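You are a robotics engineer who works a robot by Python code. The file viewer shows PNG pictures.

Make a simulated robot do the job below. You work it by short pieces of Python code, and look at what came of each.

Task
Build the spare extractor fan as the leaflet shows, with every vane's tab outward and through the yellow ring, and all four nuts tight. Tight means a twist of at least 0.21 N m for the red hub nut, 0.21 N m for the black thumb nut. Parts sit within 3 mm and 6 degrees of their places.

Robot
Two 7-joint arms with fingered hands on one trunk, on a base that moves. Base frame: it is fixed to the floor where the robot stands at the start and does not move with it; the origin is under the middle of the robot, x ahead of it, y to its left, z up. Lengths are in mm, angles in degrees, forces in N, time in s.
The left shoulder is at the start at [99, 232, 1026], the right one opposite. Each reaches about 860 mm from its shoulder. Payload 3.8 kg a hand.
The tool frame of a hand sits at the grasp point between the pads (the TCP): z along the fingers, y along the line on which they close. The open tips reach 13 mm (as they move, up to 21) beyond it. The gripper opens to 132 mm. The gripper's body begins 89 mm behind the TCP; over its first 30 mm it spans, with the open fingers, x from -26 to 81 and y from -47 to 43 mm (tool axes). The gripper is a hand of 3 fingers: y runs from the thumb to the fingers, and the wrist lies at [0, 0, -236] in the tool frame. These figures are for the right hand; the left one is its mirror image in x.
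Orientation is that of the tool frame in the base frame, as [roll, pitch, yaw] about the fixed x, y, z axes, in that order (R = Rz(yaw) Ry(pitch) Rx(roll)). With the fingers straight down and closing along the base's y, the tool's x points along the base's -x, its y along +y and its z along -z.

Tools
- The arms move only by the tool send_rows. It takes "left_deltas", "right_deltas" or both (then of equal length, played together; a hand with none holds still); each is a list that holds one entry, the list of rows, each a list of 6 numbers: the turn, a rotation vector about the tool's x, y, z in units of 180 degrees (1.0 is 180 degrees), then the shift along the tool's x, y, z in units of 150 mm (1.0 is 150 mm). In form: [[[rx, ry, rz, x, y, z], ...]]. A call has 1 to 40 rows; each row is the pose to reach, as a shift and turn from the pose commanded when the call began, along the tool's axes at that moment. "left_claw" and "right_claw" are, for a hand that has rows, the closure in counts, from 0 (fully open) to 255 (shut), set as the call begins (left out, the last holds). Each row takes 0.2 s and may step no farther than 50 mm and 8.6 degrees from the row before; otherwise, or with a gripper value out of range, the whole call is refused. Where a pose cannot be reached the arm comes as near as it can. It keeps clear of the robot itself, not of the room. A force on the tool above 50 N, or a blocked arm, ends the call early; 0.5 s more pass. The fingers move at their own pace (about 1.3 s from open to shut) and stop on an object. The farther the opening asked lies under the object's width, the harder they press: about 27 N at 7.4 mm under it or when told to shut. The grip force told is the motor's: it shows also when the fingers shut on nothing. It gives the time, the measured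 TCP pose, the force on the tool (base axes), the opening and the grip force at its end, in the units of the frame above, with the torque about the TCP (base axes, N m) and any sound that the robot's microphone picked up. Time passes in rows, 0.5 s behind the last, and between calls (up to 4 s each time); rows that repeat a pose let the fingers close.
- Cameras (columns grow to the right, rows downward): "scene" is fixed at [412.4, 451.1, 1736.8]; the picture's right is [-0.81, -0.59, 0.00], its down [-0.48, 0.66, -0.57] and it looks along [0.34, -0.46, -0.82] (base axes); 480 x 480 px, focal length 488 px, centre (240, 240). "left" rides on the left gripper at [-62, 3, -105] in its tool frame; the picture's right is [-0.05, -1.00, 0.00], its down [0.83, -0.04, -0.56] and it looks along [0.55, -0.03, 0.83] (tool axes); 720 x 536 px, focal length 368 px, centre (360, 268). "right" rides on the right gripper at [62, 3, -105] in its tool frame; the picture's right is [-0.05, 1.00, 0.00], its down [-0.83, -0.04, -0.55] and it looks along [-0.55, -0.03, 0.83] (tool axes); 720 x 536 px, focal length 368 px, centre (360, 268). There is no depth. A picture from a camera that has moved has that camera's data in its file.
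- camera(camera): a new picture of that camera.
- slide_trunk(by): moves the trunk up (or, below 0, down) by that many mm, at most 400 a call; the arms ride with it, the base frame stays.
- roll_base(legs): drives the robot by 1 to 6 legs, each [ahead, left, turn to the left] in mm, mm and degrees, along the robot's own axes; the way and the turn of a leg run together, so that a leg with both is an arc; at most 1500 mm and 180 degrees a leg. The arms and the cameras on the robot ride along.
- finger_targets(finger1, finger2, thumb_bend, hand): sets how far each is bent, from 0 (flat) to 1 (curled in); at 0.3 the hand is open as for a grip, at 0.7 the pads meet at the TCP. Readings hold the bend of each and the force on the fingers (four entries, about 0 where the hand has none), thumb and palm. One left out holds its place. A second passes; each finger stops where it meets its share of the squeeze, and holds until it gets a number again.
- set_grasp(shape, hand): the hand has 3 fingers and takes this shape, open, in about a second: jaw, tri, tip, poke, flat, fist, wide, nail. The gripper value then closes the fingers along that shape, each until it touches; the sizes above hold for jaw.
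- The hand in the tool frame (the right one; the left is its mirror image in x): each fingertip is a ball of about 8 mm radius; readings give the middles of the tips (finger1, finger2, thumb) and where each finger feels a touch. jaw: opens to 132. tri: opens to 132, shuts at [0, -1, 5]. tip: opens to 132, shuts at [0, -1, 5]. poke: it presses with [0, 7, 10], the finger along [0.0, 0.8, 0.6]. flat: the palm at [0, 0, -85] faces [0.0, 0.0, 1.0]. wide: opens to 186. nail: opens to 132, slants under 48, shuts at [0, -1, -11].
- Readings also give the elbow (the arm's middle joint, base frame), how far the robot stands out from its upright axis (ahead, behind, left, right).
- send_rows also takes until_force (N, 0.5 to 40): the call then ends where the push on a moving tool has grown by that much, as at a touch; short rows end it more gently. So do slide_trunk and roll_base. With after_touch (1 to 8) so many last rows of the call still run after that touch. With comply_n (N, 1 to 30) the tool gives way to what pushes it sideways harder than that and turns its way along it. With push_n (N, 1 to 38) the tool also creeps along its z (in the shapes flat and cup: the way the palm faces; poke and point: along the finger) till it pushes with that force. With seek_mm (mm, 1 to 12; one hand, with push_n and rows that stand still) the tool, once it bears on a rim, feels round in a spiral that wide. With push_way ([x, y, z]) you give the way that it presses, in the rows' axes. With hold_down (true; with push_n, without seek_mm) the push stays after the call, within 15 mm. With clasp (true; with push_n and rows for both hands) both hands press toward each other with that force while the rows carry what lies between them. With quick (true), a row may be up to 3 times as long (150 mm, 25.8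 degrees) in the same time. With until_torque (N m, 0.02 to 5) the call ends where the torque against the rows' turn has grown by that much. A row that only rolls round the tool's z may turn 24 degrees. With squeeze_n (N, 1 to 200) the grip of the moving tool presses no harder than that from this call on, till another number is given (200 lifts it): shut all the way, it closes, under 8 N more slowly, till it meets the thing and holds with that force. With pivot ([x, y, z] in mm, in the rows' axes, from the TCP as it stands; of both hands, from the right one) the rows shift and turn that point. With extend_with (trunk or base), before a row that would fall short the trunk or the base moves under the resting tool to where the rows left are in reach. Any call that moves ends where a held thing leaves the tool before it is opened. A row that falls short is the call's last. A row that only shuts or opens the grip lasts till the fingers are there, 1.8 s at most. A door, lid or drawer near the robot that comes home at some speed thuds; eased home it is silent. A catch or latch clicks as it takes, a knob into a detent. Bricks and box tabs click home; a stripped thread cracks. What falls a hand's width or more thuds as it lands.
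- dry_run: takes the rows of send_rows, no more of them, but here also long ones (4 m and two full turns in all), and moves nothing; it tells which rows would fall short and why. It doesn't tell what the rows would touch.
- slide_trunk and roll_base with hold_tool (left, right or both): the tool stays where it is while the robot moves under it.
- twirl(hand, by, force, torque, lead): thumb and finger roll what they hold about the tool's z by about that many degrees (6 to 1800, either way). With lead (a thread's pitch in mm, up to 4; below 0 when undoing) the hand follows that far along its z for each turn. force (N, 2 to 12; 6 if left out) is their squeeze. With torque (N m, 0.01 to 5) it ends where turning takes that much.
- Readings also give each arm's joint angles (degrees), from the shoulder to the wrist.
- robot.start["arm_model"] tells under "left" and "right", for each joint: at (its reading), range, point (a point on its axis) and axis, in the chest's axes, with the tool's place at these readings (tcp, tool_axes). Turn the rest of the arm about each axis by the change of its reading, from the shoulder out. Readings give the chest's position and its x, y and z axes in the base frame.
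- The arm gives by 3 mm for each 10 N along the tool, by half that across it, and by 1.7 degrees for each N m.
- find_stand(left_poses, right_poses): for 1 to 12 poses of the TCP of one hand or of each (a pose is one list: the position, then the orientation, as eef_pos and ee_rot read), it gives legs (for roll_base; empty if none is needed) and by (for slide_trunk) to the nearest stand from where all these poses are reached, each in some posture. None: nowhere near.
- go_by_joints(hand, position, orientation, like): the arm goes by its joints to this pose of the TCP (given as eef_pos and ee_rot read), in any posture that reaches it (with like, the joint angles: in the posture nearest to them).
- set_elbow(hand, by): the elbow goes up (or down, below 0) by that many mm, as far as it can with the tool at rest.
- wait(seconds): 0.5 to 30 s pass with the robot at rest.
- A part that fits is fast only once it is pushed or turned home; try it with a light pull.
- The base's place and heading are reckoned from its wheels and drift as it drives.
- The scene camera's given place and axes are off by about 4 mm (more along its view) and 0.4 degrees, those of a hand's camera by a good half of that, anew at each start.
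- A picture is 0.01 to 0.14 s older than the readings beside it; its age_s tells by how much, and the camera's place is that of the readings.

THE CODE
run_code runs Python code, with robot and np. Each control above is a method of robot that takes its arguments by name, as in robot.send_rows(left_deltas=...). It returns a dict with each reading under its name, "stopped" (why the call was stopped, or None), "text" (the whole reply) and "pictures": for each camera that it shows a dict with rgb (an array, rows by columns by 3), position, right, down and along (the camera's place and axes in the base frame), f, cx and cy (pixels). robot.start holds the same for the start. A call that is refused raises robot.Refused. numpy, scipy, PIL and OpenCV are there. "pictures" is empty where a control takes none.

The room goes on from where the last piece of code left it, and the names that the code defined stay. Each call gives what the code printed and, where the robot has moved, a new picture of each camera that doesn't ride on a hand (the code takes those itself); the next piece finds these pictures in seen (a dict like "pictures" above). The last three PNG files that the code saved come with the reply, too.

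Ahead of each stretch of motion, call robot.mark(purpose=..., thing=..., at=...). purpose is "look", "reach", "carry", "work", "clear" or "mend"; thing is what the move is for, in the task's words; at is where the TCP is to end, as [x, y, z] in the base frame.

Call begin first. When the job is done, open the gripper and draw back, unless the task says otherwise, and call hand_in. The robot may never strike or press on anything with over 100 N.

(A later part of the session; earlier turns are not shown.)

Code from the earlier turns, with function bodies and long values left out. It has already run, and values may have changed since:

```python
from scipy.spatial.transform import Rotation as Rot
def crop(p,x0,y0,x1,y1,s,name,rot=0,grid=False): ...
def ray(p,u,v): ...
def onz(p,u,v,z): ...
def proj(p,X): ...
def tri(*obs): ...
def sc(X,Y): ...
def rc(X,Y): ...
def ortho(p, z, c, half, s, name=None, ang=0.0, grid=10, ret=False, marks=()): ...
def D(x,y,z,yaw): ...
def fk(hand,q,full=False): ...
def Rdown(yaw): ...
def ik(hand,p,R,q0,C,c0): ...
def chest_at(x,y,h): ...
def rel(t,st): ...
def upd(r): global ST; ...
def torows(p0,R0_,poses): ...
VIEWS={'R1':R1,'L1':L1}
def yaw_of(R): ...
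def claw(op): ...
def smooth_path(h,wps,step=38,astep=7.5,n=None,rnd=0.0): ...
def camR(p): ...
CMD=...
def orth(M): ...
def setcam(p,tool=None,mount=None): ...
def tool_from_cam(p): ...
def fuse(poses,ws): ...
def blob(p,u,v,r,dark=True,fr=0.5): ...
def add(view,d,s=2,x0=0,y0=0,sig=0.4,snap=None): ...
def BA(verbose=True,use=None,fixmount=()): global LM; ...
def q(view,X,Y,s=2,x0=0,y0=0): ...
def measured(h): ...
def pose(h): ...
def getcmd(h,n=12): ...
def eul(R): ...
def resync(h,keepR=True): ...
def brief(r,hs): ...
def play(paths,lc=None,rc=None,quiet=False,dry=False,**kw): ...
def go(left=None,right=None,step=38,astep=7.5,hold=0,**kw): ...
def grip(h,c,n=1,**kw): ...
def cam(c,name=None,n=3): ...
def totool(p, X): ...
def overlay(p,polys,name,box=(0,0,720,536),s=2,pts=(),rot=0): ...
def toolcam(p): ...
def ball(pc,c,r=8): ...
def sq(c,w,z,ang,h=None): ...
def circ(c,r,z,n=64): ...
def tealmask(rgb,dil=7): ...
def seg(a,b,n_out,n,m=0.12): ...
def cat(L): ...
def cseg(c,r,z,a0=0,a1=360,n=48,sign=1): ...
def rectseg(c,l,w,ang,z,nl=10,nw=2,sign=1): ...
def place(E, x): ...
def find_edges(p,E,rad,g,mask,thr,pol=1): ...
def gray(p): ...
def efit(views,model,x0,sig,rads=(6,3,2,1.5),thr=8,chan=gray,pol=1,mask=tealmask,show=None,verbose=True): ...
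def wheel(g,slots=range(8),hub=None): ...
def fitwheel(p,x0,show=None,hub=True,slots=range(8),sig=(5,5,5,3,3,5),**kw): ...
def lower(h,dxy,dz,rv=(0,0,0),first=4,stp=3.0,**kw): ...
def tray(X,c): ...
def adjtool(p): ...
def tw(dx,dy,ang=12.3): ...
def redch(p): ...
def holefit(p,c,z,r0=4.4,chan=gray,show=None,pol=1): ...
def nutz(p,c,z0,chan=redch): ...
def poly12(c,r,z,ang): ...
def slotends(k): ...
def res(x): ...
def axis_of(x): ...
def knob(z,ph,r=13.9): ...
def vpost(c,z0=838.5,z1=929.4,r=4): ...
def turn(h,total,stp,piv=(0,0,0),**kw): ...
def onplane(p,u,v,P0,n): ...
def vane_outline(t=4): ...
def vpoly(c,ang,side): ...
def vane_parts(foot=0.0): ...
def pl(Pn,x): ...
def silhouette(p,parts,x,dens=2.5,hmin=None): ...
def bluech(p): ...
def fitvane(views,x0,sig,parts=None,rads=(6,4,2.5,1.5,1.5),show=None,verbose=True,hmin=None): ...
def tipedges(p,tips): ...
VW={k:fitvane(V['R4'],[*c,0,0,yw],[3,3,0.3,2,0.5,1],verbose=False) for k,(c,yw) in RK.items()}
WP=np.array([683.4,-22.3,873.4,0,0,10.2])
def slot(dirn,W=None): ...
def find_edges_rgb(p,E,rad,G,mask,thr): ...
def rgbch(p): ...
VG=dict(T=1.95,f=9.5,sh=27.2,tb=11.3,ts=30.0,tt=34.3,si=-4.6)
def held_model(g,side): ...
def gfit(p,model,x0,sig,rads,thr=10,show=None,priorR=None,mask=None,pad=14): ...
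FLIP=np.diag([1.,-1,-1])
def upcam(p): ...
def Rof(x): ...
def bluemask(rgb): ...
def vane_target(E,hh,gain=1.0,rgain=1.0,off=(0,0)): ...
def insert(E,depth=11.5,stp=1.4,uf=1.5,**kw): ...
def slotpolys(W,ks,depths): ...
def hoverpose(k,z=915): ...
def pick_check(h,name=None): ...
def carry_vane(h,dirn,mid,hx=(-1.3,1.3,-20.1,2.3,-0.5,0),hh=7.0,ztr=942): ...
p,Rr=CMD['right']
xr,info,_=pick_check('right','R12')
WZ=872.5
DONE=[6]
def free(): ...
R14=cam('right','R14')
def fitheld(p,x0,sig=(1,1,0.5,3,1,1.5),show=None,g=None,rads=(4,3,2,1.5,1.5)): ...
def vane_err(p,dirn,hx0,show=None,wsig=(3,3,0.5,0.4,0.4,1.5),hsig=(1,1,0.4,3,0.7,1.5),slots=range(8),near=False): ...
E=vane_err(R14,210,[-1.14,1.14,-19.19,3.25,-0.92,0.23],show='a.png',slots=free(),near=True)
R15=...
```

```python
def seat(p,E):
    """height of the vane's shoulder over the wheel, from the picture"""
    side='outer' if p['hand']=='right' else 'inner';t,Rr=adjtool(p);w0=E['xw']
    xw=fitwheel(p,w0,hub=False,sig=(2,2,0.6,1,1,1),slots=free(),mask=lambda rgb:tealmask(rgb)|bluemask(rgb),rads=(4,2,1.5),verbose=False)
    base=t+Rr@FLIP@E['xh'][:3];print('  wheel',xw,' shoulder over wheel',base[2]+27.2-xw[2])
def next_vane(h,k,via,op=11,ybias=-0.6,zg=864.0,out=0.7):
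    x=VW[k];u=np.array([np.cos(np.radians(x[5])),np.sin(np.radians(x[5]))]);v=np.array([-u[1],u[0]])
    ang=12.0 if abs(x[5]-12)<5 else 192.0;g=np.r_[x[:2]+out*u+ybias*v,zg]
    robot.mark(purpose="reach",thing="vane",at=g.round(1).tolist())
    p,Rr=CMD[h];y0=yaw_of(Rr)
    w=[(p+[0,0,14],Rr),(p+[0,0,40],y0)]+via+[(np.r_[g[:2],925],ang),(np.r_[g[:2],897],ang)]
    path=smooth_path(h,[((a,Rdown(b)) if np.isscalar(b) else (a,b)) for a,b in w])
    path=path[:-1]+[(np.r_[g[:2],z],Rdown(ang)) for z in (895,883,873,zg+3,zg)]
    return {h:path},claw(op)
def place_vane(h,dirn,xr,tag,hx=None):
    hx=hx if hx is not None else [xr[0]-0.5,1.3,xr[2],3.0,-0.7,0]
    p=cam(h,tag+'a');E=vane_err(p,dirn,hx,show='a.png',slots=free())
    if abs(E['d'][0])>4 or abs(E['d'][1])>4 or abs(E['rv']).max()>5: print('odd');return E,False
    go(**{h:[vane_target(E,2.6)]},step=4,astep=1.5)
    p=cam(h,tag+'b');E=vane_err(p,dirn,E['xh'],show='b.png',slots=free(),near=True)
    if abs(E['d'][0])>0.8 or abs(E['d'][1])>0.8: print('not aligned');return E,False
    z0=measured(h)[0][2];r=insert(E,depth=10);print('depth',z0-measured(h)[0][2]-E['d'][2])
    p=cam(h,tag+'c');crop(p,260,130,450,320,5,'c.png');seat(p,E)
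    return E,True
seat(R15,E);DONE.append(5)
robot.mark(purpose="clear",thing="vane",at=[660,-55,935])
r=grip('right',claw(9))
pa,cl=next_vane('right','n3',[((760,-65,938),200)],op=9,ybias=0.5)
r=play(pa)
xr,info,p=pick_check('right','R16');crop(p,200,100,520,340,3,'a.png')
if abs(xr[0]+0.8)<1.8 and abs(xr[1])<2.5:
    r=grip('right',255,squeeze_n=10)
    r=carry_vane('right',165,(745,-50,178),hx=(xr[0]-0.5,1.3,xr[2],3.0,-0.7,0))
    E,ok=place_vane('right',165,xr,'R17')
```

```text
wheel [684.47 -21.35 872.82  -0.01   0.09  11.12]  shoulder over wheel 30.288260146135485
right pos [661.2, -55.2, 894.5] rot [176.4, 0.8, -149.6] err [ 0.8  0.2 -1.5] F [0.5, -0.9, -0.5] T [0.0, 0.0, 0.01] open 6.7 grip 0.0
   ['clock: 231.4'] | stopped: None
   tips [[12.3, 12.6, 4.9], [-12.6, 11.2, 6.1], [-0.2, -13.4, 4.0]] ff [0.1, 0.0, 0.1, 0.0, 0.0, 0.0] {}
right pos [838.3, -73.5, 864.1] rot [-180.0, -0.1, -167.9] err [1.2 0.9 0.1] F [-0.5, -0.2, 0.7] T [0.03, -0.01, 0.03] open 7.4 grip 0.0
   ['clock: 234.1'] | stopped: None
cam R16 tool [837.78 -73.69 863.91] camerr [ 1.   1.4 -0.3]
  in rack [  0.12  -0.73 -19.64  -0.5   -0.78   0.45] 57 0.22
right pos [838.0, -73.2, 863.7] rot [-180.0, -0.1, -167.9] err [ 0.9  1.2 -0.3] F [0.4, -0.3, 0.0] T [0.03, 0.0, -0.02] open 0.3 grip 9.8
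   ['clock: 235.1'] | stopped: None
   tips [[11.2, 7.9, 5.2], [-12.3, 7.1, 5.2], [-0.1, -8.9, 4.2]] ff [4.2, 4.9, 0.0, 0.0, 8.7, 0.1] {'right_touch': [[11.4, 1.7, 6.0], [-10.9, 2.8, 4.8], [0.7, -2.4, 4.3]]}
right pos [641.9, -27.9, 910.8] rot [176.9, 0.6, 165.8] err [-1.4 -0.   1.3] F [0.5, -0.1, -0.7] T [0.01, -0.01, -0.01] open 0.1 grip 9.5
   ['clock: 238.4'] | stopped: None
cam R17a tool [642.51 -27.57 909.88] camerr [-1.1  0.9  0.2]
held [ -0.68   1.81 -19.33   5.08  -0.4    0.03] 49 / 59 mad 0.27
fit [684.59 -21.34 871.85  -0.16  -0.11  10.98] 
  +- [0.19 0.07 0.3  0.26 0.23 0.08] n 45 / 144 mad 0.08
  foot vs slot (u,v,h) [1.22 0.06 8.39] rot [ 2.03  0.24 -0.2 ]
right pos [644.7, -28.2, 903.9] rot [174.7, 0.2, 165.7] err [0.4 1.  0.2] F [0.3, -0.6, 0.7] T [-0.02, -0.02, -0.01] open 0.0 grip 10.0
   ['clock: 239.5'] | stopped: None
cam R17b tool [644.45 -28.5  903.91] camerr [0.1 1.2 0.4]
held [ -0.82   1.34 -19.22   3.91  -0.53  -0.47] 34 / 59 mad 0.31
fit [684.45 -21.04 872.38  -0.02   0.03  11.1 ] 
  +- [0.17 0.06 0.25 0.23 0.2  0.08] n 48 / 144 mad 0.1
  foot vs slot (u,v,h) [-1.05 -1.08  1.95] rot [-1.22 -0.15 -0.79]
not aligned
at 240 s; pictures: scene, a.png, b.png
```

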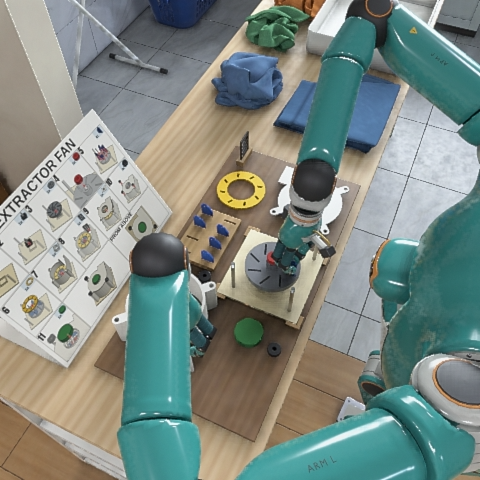

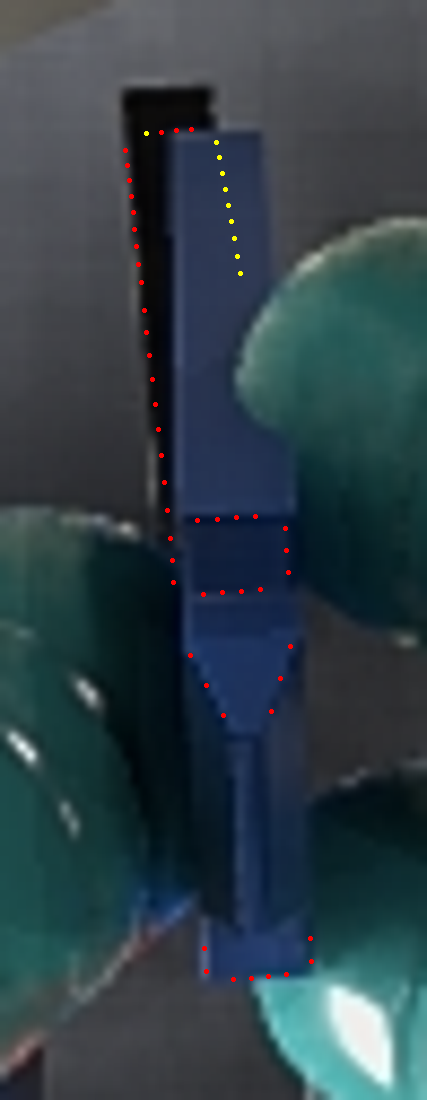

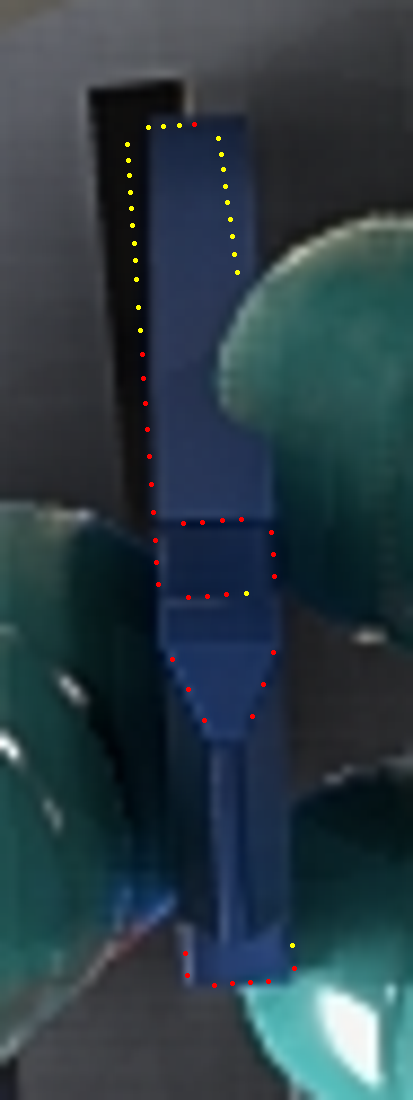

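```python
import inspect
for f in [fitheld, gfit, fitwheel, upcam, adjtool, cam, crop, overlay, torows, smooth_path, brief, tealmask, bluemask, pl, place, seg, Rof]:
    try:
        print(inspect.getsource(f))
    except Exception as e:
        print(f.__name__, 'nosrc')
print(VG, WP, WZ, DONE, FLIP)
p=cam('right','R18a')
crop(p,260,130,450,320,5,'a.png')
from PIL import Image
Image.fromarray(p['rgb'].astype(np.uint8)).save('b.png')
```

```text
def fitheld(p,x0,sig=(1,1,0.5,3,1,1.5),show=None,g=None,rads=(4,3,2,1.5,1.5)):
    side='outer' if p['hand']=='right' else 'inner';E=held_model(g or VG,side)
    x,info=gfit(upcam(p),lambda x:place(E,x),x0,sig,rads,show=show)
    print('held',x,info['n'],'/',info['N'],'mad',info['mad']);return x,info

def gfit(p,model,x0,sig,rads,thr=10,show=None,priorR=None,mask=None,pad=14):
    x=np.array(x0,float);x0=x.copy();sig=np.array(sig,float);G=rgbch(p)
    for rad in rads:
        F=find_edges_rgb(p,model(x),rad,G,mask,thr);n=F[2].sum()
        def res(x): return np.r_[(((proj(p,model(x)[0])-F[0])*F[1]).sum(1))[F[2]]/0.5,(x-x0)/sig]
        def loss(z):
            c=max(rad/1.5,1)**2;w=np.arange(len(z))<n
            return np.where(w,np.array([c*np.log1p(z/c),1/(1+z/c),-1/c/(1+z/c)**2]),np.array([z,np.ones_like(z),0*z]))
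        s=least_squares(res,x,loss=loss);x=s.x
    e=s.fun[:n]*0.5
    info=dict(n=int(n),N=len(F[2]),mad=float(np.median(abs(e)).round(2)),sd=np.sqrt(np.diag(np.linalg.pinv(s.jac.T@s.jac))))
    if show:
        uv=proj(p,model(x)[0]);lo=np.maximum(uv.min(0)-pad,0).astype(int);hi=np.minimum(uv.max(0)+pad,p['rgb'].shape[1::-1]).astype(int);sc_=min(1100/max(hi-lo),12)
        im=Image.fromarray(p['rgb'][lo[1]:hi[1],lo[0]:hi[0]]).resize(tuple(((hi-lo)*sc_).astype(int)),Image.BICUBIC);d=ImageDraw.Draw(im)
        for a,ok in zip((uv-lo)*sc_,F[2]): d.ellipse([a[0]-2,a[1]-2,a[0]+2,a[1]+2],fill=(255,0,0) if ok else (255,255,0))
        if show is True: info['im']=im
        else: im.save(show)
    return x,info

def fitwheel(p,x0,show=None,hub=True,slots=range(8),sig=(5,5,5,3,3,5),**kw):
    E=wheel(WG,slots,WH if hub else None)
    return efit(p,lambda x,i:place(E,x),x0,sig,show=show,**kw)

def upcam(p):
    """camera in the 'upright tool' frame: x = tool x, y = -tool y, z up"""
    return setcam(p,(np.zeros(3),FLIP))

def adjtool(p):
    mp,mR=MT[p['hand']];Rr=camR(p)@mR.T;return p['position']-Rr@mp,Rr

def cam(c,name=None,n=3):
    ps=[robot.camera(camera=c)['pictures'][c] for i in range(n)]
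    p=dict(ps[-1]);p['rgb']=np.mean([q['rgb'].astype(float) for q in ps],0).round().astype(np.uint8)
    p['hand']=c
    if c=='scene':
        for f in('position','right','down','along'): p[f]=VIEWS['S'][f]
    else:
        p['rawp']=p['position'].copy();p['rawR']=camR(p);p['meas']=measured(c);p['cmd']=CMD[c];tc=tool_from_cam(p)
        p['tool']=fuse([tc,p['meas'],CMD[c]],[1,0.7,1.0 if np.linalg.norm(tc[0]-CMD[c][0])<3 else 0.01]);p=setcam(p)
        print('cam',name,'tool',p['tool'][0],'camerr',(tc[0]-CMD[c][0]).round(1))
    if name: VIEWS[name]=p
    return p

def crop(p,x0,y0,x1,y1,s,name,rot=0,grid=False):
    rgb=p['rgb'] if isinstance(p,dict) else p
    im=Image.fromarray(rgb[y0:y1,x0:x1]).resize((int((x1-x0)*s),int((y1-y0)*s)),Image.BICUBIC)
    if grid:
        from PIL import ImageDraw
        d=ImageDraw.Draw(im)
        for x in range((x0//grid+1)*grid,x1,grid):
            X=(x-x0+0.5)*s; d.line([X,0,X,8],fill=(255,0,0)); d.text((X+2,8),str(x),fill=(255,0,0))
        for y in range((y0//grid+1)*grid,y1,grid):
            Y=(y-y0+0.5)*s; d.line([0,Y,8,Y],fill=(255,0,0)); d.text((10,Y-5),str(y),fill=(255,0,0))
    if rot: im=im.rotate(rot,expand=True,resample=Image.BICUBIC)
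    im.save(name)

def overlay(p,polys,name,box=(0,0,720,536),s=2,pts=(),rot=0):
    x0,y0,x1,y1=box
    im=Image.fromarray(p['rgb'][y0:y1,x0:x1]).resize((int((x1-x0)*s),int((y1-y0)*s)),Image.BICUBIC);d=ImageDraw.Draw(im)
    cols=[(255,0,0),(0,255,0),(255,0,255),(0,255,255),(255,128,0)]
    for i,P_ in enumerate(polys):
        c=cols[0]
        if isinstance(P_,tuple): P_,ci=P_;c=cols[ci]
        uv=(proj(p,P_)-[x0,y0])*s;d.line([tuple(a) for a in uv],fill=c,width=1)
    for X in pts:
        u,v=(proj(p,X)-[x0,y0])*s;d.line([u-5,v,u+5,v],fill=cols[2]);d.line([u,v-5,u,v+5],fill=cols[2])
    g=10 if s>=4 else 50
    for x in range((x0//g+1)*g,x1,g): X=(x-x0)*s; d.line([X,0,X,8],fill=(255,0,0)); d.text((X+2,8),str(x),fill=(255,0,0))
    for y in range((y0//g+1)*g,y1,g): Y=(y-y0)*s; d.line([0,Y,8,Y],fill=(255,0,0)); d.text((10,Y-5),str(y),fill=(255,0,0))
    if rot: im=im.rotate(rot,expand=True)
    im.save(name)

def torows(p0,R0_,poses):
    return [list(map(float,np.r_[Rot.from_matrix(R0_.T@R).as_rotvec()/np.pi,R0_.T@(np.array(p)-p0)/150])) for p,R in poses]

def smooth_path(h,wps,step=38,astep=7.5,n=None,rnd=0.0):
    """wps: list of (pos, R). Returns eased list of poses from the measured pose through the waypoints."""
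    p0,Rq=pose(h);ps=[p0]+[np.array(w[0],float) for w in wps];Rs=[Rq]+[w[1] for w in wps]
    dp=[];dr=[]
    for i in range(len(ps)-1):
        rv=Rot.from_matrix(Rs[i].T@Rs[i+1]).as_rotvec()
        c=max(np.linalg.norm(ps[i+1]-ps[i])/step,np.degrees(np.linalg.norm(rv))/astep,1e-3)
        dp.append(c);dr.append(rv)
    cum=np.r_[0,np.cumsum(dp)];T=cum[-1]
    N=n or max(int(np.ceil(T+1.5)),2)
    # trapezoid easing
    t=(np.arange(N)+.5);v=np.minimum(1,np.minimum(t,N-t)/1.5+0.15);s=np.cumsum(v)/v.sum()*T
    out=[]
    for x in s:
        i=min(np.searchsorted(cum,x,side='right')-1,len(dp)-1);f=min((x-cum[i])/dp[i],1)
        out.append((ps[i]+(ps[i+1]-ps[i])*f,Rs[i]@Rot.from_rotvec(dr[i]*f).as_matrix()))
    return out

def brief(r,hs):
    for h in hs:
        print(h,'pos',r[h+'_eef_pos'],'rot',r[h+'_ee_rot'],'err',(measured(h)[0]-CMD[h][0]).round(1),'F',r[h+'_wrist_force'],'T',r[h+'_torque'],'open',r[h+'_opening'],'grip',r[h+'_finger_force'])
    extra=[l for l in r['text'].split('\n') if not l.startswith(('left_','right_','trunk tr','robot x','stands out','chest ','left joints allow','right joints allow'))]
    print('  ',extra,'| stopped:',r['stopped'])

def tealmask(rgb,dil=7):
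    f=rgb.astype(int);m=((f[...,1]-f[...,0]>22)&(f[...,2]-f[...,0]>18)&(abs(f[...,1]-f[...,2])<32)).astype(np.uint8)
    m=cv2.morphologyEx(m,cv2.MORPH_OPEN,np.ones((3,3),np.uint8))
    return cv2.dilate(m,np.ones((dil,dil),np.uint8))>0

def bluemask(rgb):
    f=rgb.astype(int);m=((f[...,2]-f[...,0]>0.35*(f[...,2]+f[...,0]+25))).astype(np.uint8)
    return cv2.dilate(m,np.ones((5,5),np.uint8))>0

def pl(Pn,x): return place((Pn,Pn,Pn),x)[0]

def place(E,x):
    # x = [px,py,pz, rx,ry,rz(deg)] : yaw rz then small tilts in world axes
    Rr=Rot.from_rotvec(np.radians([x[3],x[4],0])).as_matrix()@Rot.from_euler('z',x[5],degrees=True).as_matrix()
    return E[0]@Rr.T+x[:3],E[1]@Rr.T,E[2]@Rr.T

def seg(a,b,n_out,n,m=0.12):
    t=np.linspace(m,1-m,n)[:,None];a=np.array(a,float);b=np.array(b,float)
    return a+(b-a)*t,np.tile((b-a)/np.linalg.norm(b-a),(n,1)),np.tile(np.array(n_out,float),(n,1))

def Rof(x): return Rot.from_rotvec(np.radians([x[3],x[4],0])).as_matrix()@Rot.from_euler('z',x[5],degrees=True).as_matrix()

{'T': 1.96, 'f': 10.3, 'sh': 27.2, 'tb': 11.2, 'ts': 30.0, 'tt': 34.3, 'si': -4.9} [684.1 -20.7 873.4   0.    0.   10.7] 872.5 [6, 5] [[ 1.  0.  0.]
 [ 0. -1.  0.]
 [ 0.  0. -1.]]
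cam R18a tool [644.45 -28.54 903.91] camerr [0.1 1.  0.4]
at 240 s; pictures: a.png, b.png
```

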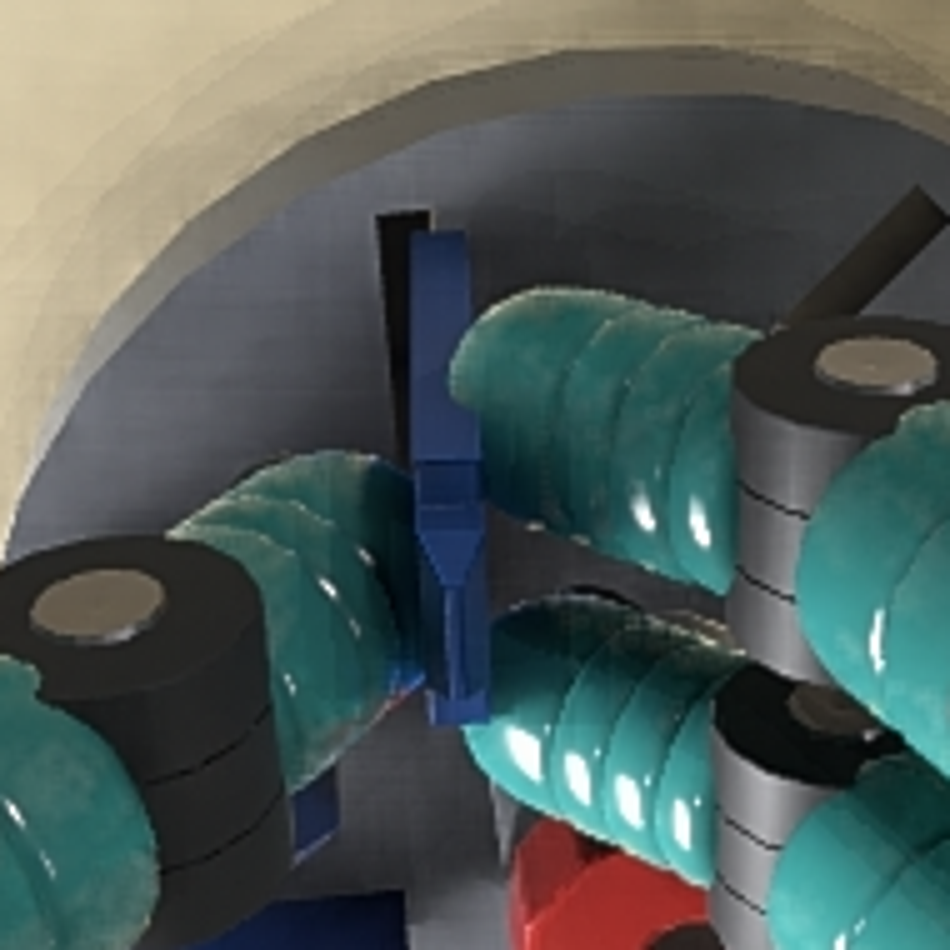

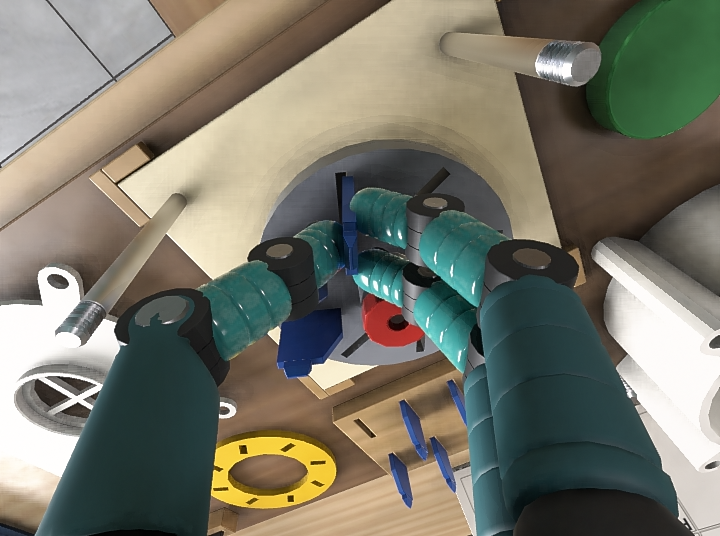

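```python
def chroma(p):
    q_=dict(p);f=p['rgb'].astype(float);c=np.clip((f[...,2]-f[...,1])*3+20,0,255)
    q_['rgb']=np.dstack([c,c,c]).astype(np.uint8);return q_
crop(chroma(p),300,160,400,290,8,'b.png')
for t0 in (0.5,1.7,3):
    x,info=fitheld(p,[-0.7,0.7,-19.3,t0,-0.4,0],(1,1,0.6,3,0.7,1.5),show='a.png',rads=(3,2,1.5,1.5))
x,info=fitheld(p,[-0.7,0.7,-19.3,1.7,-0.4,0],(1,1,0.6,3,0.7,1.5),show='a.png',rads=(3,2,1.5,1.5))
```

```text
held [ -0.19   0.53 -18.49   2.09  -0.89  -0.63] 57 / 59 mad 0.17
held [ -0.2    0.52 -18.49   2.09  -0.89  -0.57] 57 / 59 mad 0.17
held [ -0.2    0.53 -18.49   2.09  -0.89  -0.64] 57 / 59 mad 0.17
held [ -0.2    0.52 -18.49   2.09  -0.89  -0.57] 57 / 59 mad 0.17
at 240 s; pictures: b.png, a.png
```

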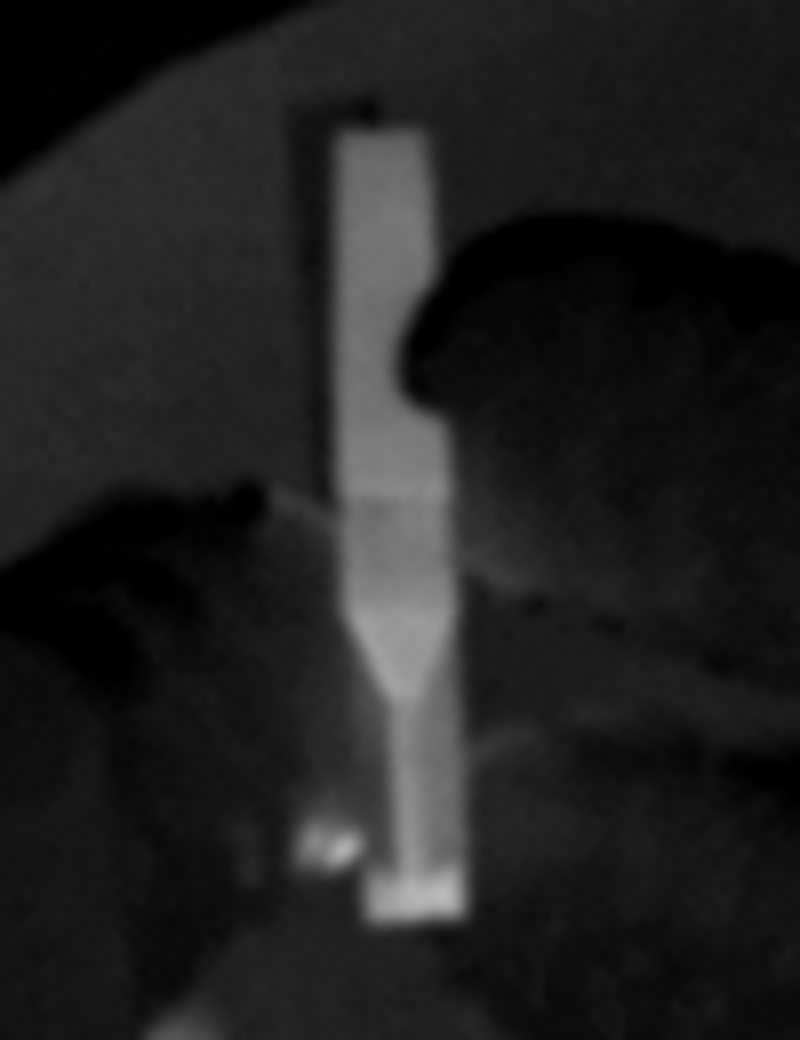

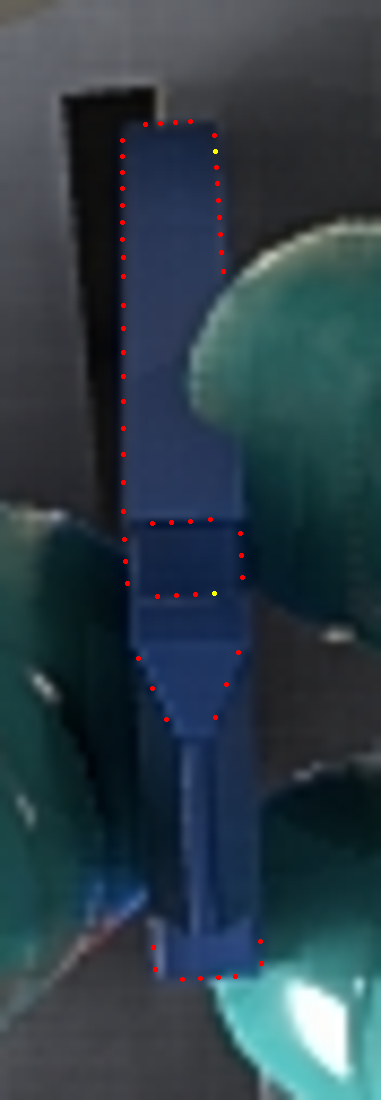

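```python
def fitheld(p,x0,sig=(1,1,0.5,3,1,1.5),show=None,g=None,rads=(4,3,2,1.5,1.5)):
    side='outer' if p['hand']=='right' else 'inner';E=held_model(g or VG,side);x0=np.array(x0,float)
    if rads[0]>2:
        xs,_=gfit(upcam(chroma(p)),lambda x:place(E,x),x0,sig,(7,5,3,2),thr=25)
        x0=xs;rads=(1.5,1.5,1.25)
    x,info=gfit(upcam(p),lambda x:place(E,x),x0,sig,rads,show=show)
    print('held',x,info['n'],'/',info['N'],'mad',info['mad']);return x,info
for nm in ('R17a','R17b','R18a'):
    E=vane_err(VIEWS[nm],165,[-0.7,1.3,-19.3,3,-0.7,0],show='a.png',slots=free())
print(CMD['right'][0],vane_target(E,2.6)[0],eul(vane_target(E,2.6)[1]))
```

```text
held [ -0.67   0.49 -19.18   2.31  -0.16  -0.95] 58 / 59 mad 0.13
fit [684.59 -21.34 871.85  -0.16  -0.11  10.98] 
  +- [0.19 0.07 0.3  0.26 0.23 0.08] n 45 / 144 mad 0.08
  foot vs slot (u,v,h) [ 1.18 -1.74  8.61] rot [-0.74  0.47 -1.16]
held [ -0.25   0.54 -18.72   2.2   -1.07  -0.63] 57 / 59 mad 0.21
fit [684.45 -21.04 872.38  -0.02   0.03  11.1 ] 
  +- [0.17 0.06 0.25 0.23 0.2  0.08] n 48 / 144 mad 0.1
  foot vs slot (u,v,h) [-0.39 -2.14  2.53] rot [-2.93 -0.69 -0.92]
held [ -0.25   0.54 -18.69   2.1   -1.02  -0.6 ] 57 / 59 mad 0.19
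fit [684.41 -20.97 872.48   0.07  -0.01  11.16] 
  +- [0.16 0.07 0.24 0.23 0.2  0.08] n 48 / 144 mad 0.09
  foot vs slot (u,v,h) [-0.45 -2.1   2.5 ] rot [-3.03 -0.64 -0.95]
[644.34 -29.18 903.71] [643.46 -29.56 903.85] [178.01   1.08 166.85]
at 240 s; pictures: a.png
```

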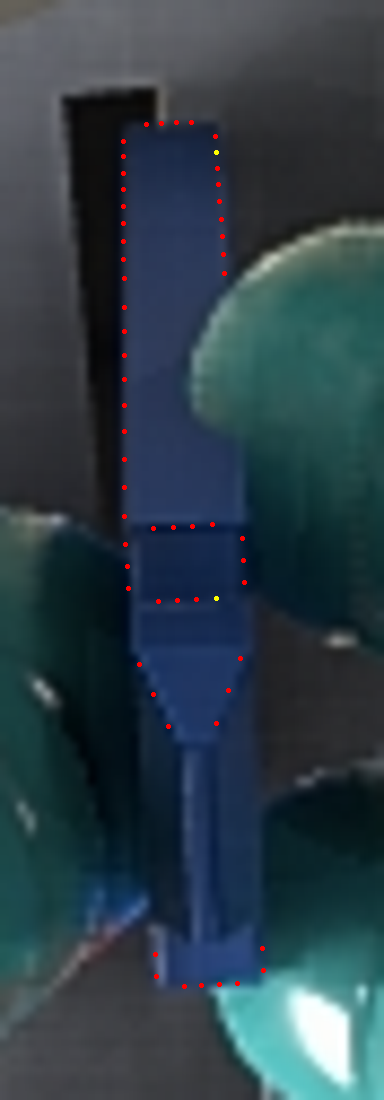

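```python
robot.mark(purpose="carry",thing="vane",at=[643.5,-29.5,895])
E=vane_err(VIEWS['R18a'],165,[-0.6,0.5,-19.1,2.2,-0.5,-0.8],show='a.png',slots=free(),hsig=(0.3,1,0.3,3,0.4,1))
go(right=[vane_target(E,2.9)],step=4,astep=1.5)
p=cam('right','R18b');E=vane_err(p,165,E['xh'],show='b.png',slots=free(),near=True)
crop(p,260,130,450,320,5,'c.png')
```

```text
held [ -0.29   0.55 -18.74   2.1   -1.    -0.64] 57 / 59 mad 0.2
fit [684.41 -20.97 872.48   0.07  -0.01  11.16] 
  +- [0.16 0.07 0.24 0.23 0.2  0.08] n 48 / 144 mad 0.09
  foot vs slot (u,v,h) [-0.49 -2.09  2.45] rot [-3.03 -0.62 -0.99]
right pos [643.2, -30.1, 905.1] rot [177.9, 0.8, 166.9] err [-0.2 -0.6  0.9] F [0.3, -0.4, -0.4] T [-0.02, 0.0, 0.01] open 0.0 grip 10.1
   ['clock: 240.9'] | stopped: None
cam R18b tool [643.43 -28.85 903.92] camerr [ 0.2  2.3 -1.4]
held [ -0.22   0.37 -18.7    1.76  -1.06  -0.65] 57 / 59 mad 0.27
fit [684.67 -21.1  872.37  -0.12  -0.05  11.19] 
  +- [0.21 0.08 0.32 0.27 0.22 0.09] n 38 / 144 mad 0.09
  foot vs slot (u,v,h) [ 0.57 -0.27  2.57] rot [-0.22 -0.2   0.08]
at 241 s; pictures: scene, a.png, b.png, c.png
```

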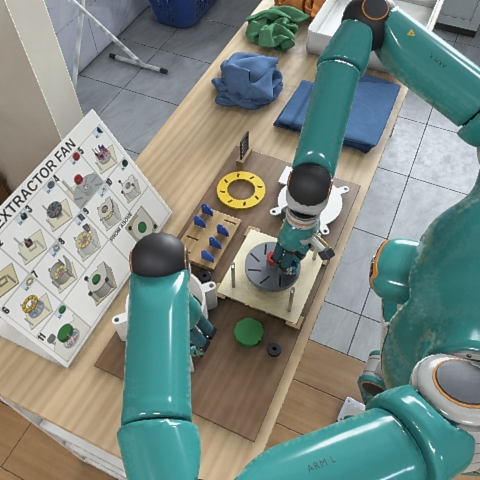

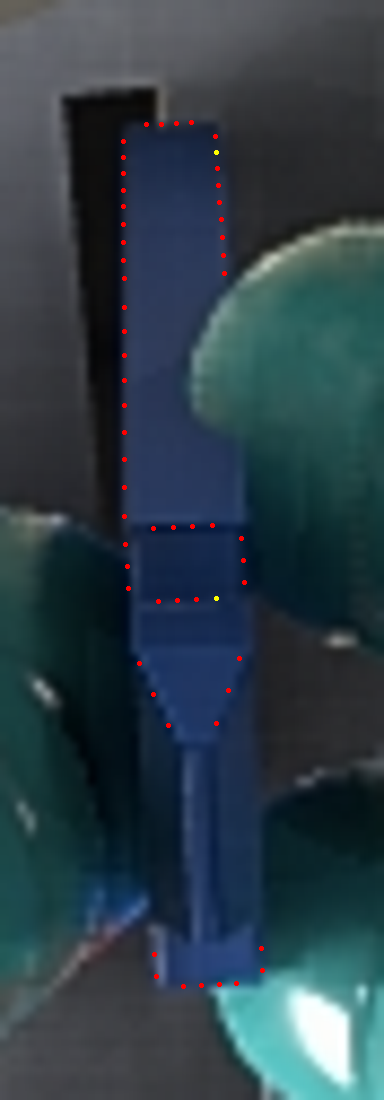

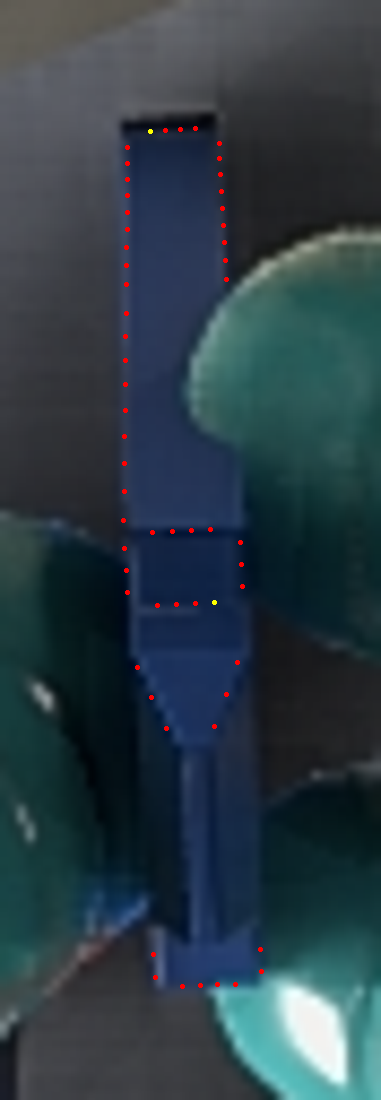

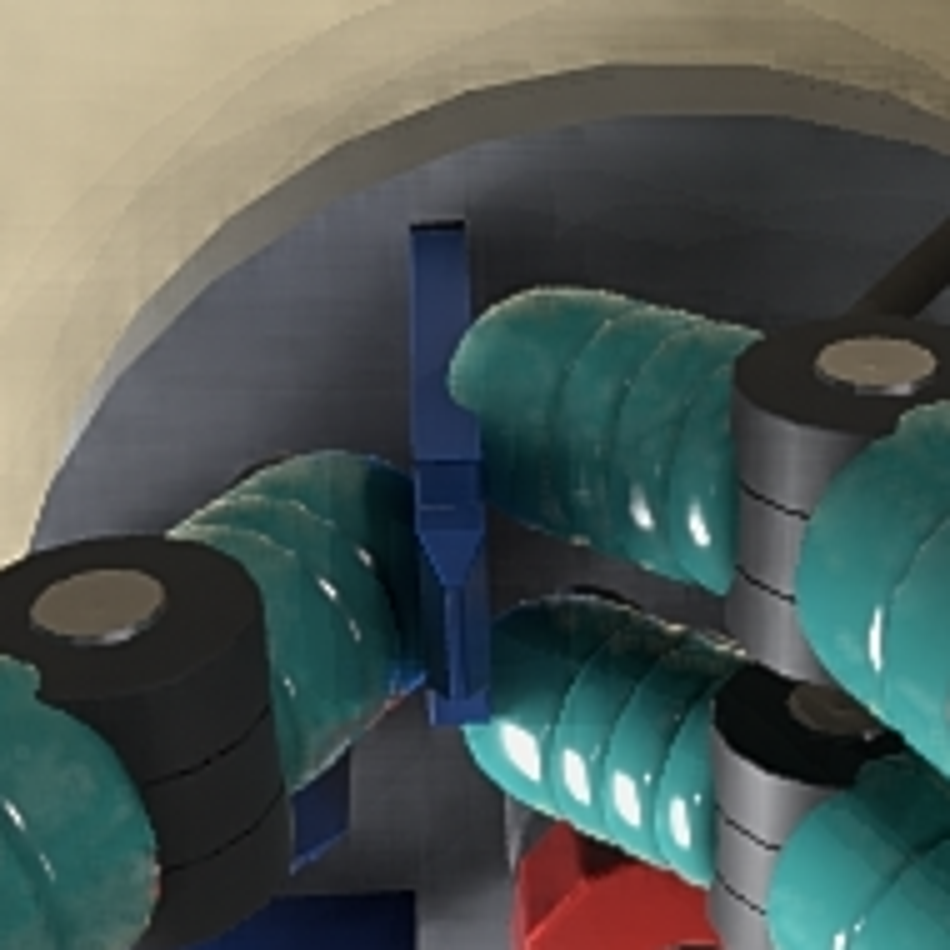

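```python
z0=measured('right')[0][2];r=insert(E,depth=10);print('depth',z0-measured('right')[0][2]-E['d'][2])
p=cam('right','R18c');crop(p,260,130,450,320,5,'c.png');seat(p,E)
```

```text
right pos [643.9, -29.1, 894.0] rot [178.3, 1.2, 166.9] err [-0.1  0.7 -0.5] F [-0.3, -0.1, 0.9] T [-0.01, -0.01, 0.02] open 0.6 grip 9.6
   ['clock: 243.4', "stopped in row 10 (right hand): the force on the tool changed by as much as was asked; the commanded pose now lies on the row's line, as far along as the tool got"] | stopped: stopped in row 10 (right hand): the force on the tool changed by as much as was asked; the commanded pose now lies on the row's line, as far along as the tool got
depth 8.526464463174989
cam R18c tool [643.92 -29.25 893.75] camerr [-0.2  1.  -1.8]
  wheel [684.92 -21.29 872.07  -0.25  -0.42  11.44]  shoulder over wheel 30.181908616593546
at 243 s; pictures: scene, c.png
```

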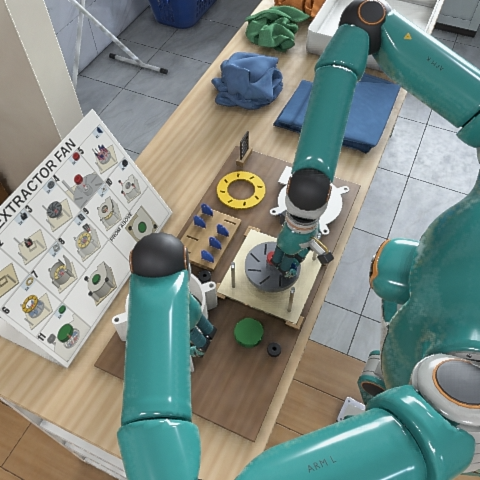

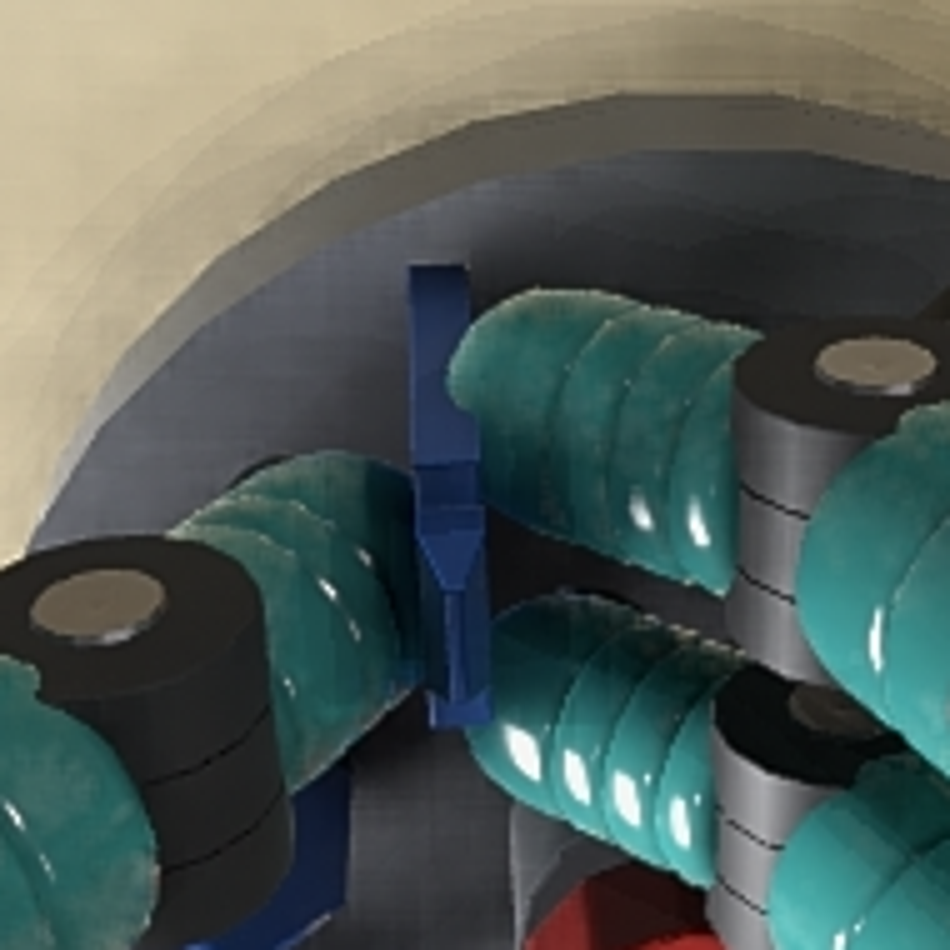

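```python
DONE.append(4)
robot.mark(purpose="clear",thing="vane",at=[643.9,-29.3,934])
grip('right',claw(9))
print(VW)
paths,c=next_vane('right','f3',[((770,-55,942),90)])
play(paths,dry=True)
r=play(paths,rc=c)
xr,info,p=pick_check('right','R19');info['im'].save('a.png');crop(p,200,100,520,400,3,'b.png')
```

```text
right pos [643.9, -29.1, 893.8] rot [178.3, 1.2, 166.9] err [-0.1  0.7 -0.7] F [-0.1, 0.5, -0.1] T [0.01, 0.0, 0.0] open 8.3 grip 0.0
   ['clock: 244.7'] | stopped: None
   tips [[12.2, 12.6, 5.5], [-12.1, 12.6, 6.4], [-0.2, -13.2, 4.1]] ff [0.1, 0.0, 0.0, 0.1, 0.0, 0.0] {}
{'f0': array([870.45,  49.79, 843.54,   0.03,  -0.04, 191.78]), 'f1': array([878.42,  13.08, 843.49,   1.46,   0.46, 191.94]), 'f2': array([886.36, -24.22, 843.47,   0.62,   0.2 ,  12.46]), 'f3': array([894.4 , -61.52, 843.28,  -0.48,  -0.33,  12.05]), 'n0': array([813.74,  38.16, 843.5 ,   1.52,   0.4 ,  12.91]), 'n1': array([821.74,   0.91, 843.56,   1.48,   0.38,  12.26]), 'n2': array([829.75, -36.41, 843.29,   1.08,   0.25,  12.02]), 'n3': array([837.7 , -73.8 , 843.06,   1.14,   0.98, 192.06])}
28 every row is in reach
right pos [894.7, -62.2, 863.7] rot [-179.6, 0.2, 12.1] err [-0.5 -0.2 -0.3] F [0.0, -0.1, -0.3] T [0.01, -0.02, -0.01] open 10.0 grip 0.1
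   ['clock: 250.5'] | stopped: None
cam R19 tool [895.53 -60.71 862.2 ] camerr [ 0.9  2.3 -2.9]
  in rack [ -1.03  -0.81 -19.43  -0.4   -0.83   0.34] 57 0.27
at 251 s; pictures: scene, a.png, b.png
```

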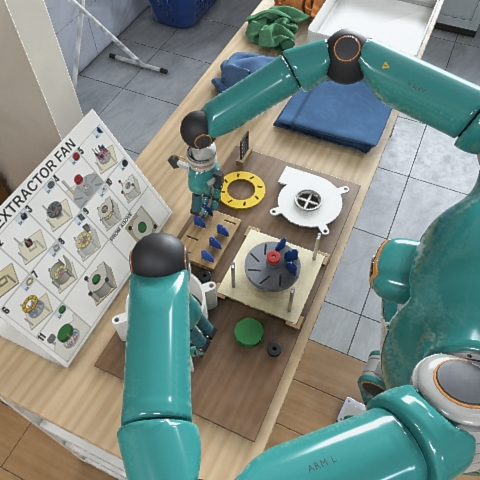

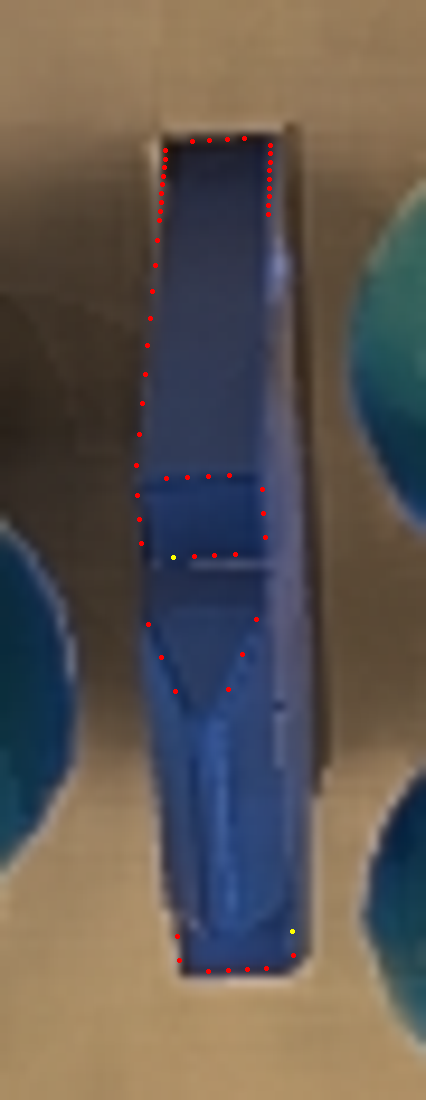

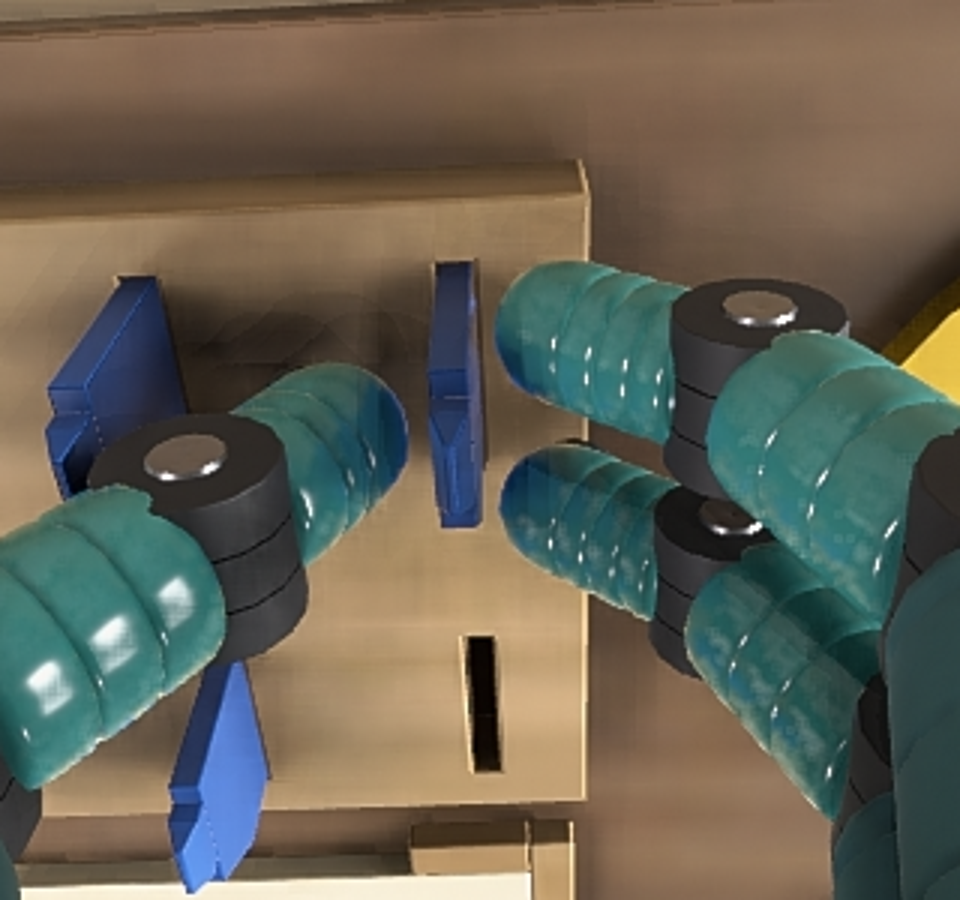

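```python
robot.mark(purpose="reach",thing="vane",at=CMD['right'][0].round(1).tolist())
grip('right',255,squeeze_n=10)
hx=[xr[0]+0.3,0.3,xr[2],2.0,-0.6,0]
r=carry_vane('right',120,(780,-25,66),hx)
cam('right',n=1)
p=cam('right','R20a');E=vane_err(p,120,hx,show='a.png',slots=free());crop(p,260,130,450,320,5,'c.png')
```

```text
right pos [894.7, -62.2, 864.0] rot [-179.6, 0.2, 12.1] err [-0.5 -0.2  0. ] F [0.3, -0.5, 0.2] T [0.02, -0.03, 0.0] open 0.0 grip 9.9
   ['clock: 251.4'] | stopped: None
   tips [[12.0, 8.2, 6.3], [-12.3, 7.6, 4.8], [0.0, -9.4, 3.3]] ff [2.3, 2.6, 0.1, 0.0, 4.6, 0.1] {'right_touch': [[12.2, 2.7, 5.9], [-12.4, 1.8, 5.1], [-0.3, -2.1, 3.8]]}
right pos [649.9, 2.5, 909.1] rot [178.1, 0.6, 120.8] err [ 0.5 -0.5 -0.1] F [-0.2, -0.4, -0.1] T [-0.01, 0.01, -0.02] open 0.8 grip 10.2
   ['clock: 256.7'] | stopped: None
cam None tool [649.41   4.03 907.79] camerr [-0.4  2.1 -2.4]
cam R20a tool [649.41   4.03 907.79] camerr [-0.4  2.1 -2.4]
held [ -0.59   0.18 -18.78   1.14  -1.87  -0.23] 56 / 59 mad 0.25
fit [685.17 -21.85 871.23  -0.36  -0.16  11.64] 
  +- [0.2  0.22 0.45 0.42 0.47 0.1 ] n 25 / 120 mad 0.16
  foot vs slot (u,v,h) [ 3.05 -1.05  7.73] rot [-0.79 -1.24 -1.07]
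at 257 s; pictures: scene, a.png, c.png
```

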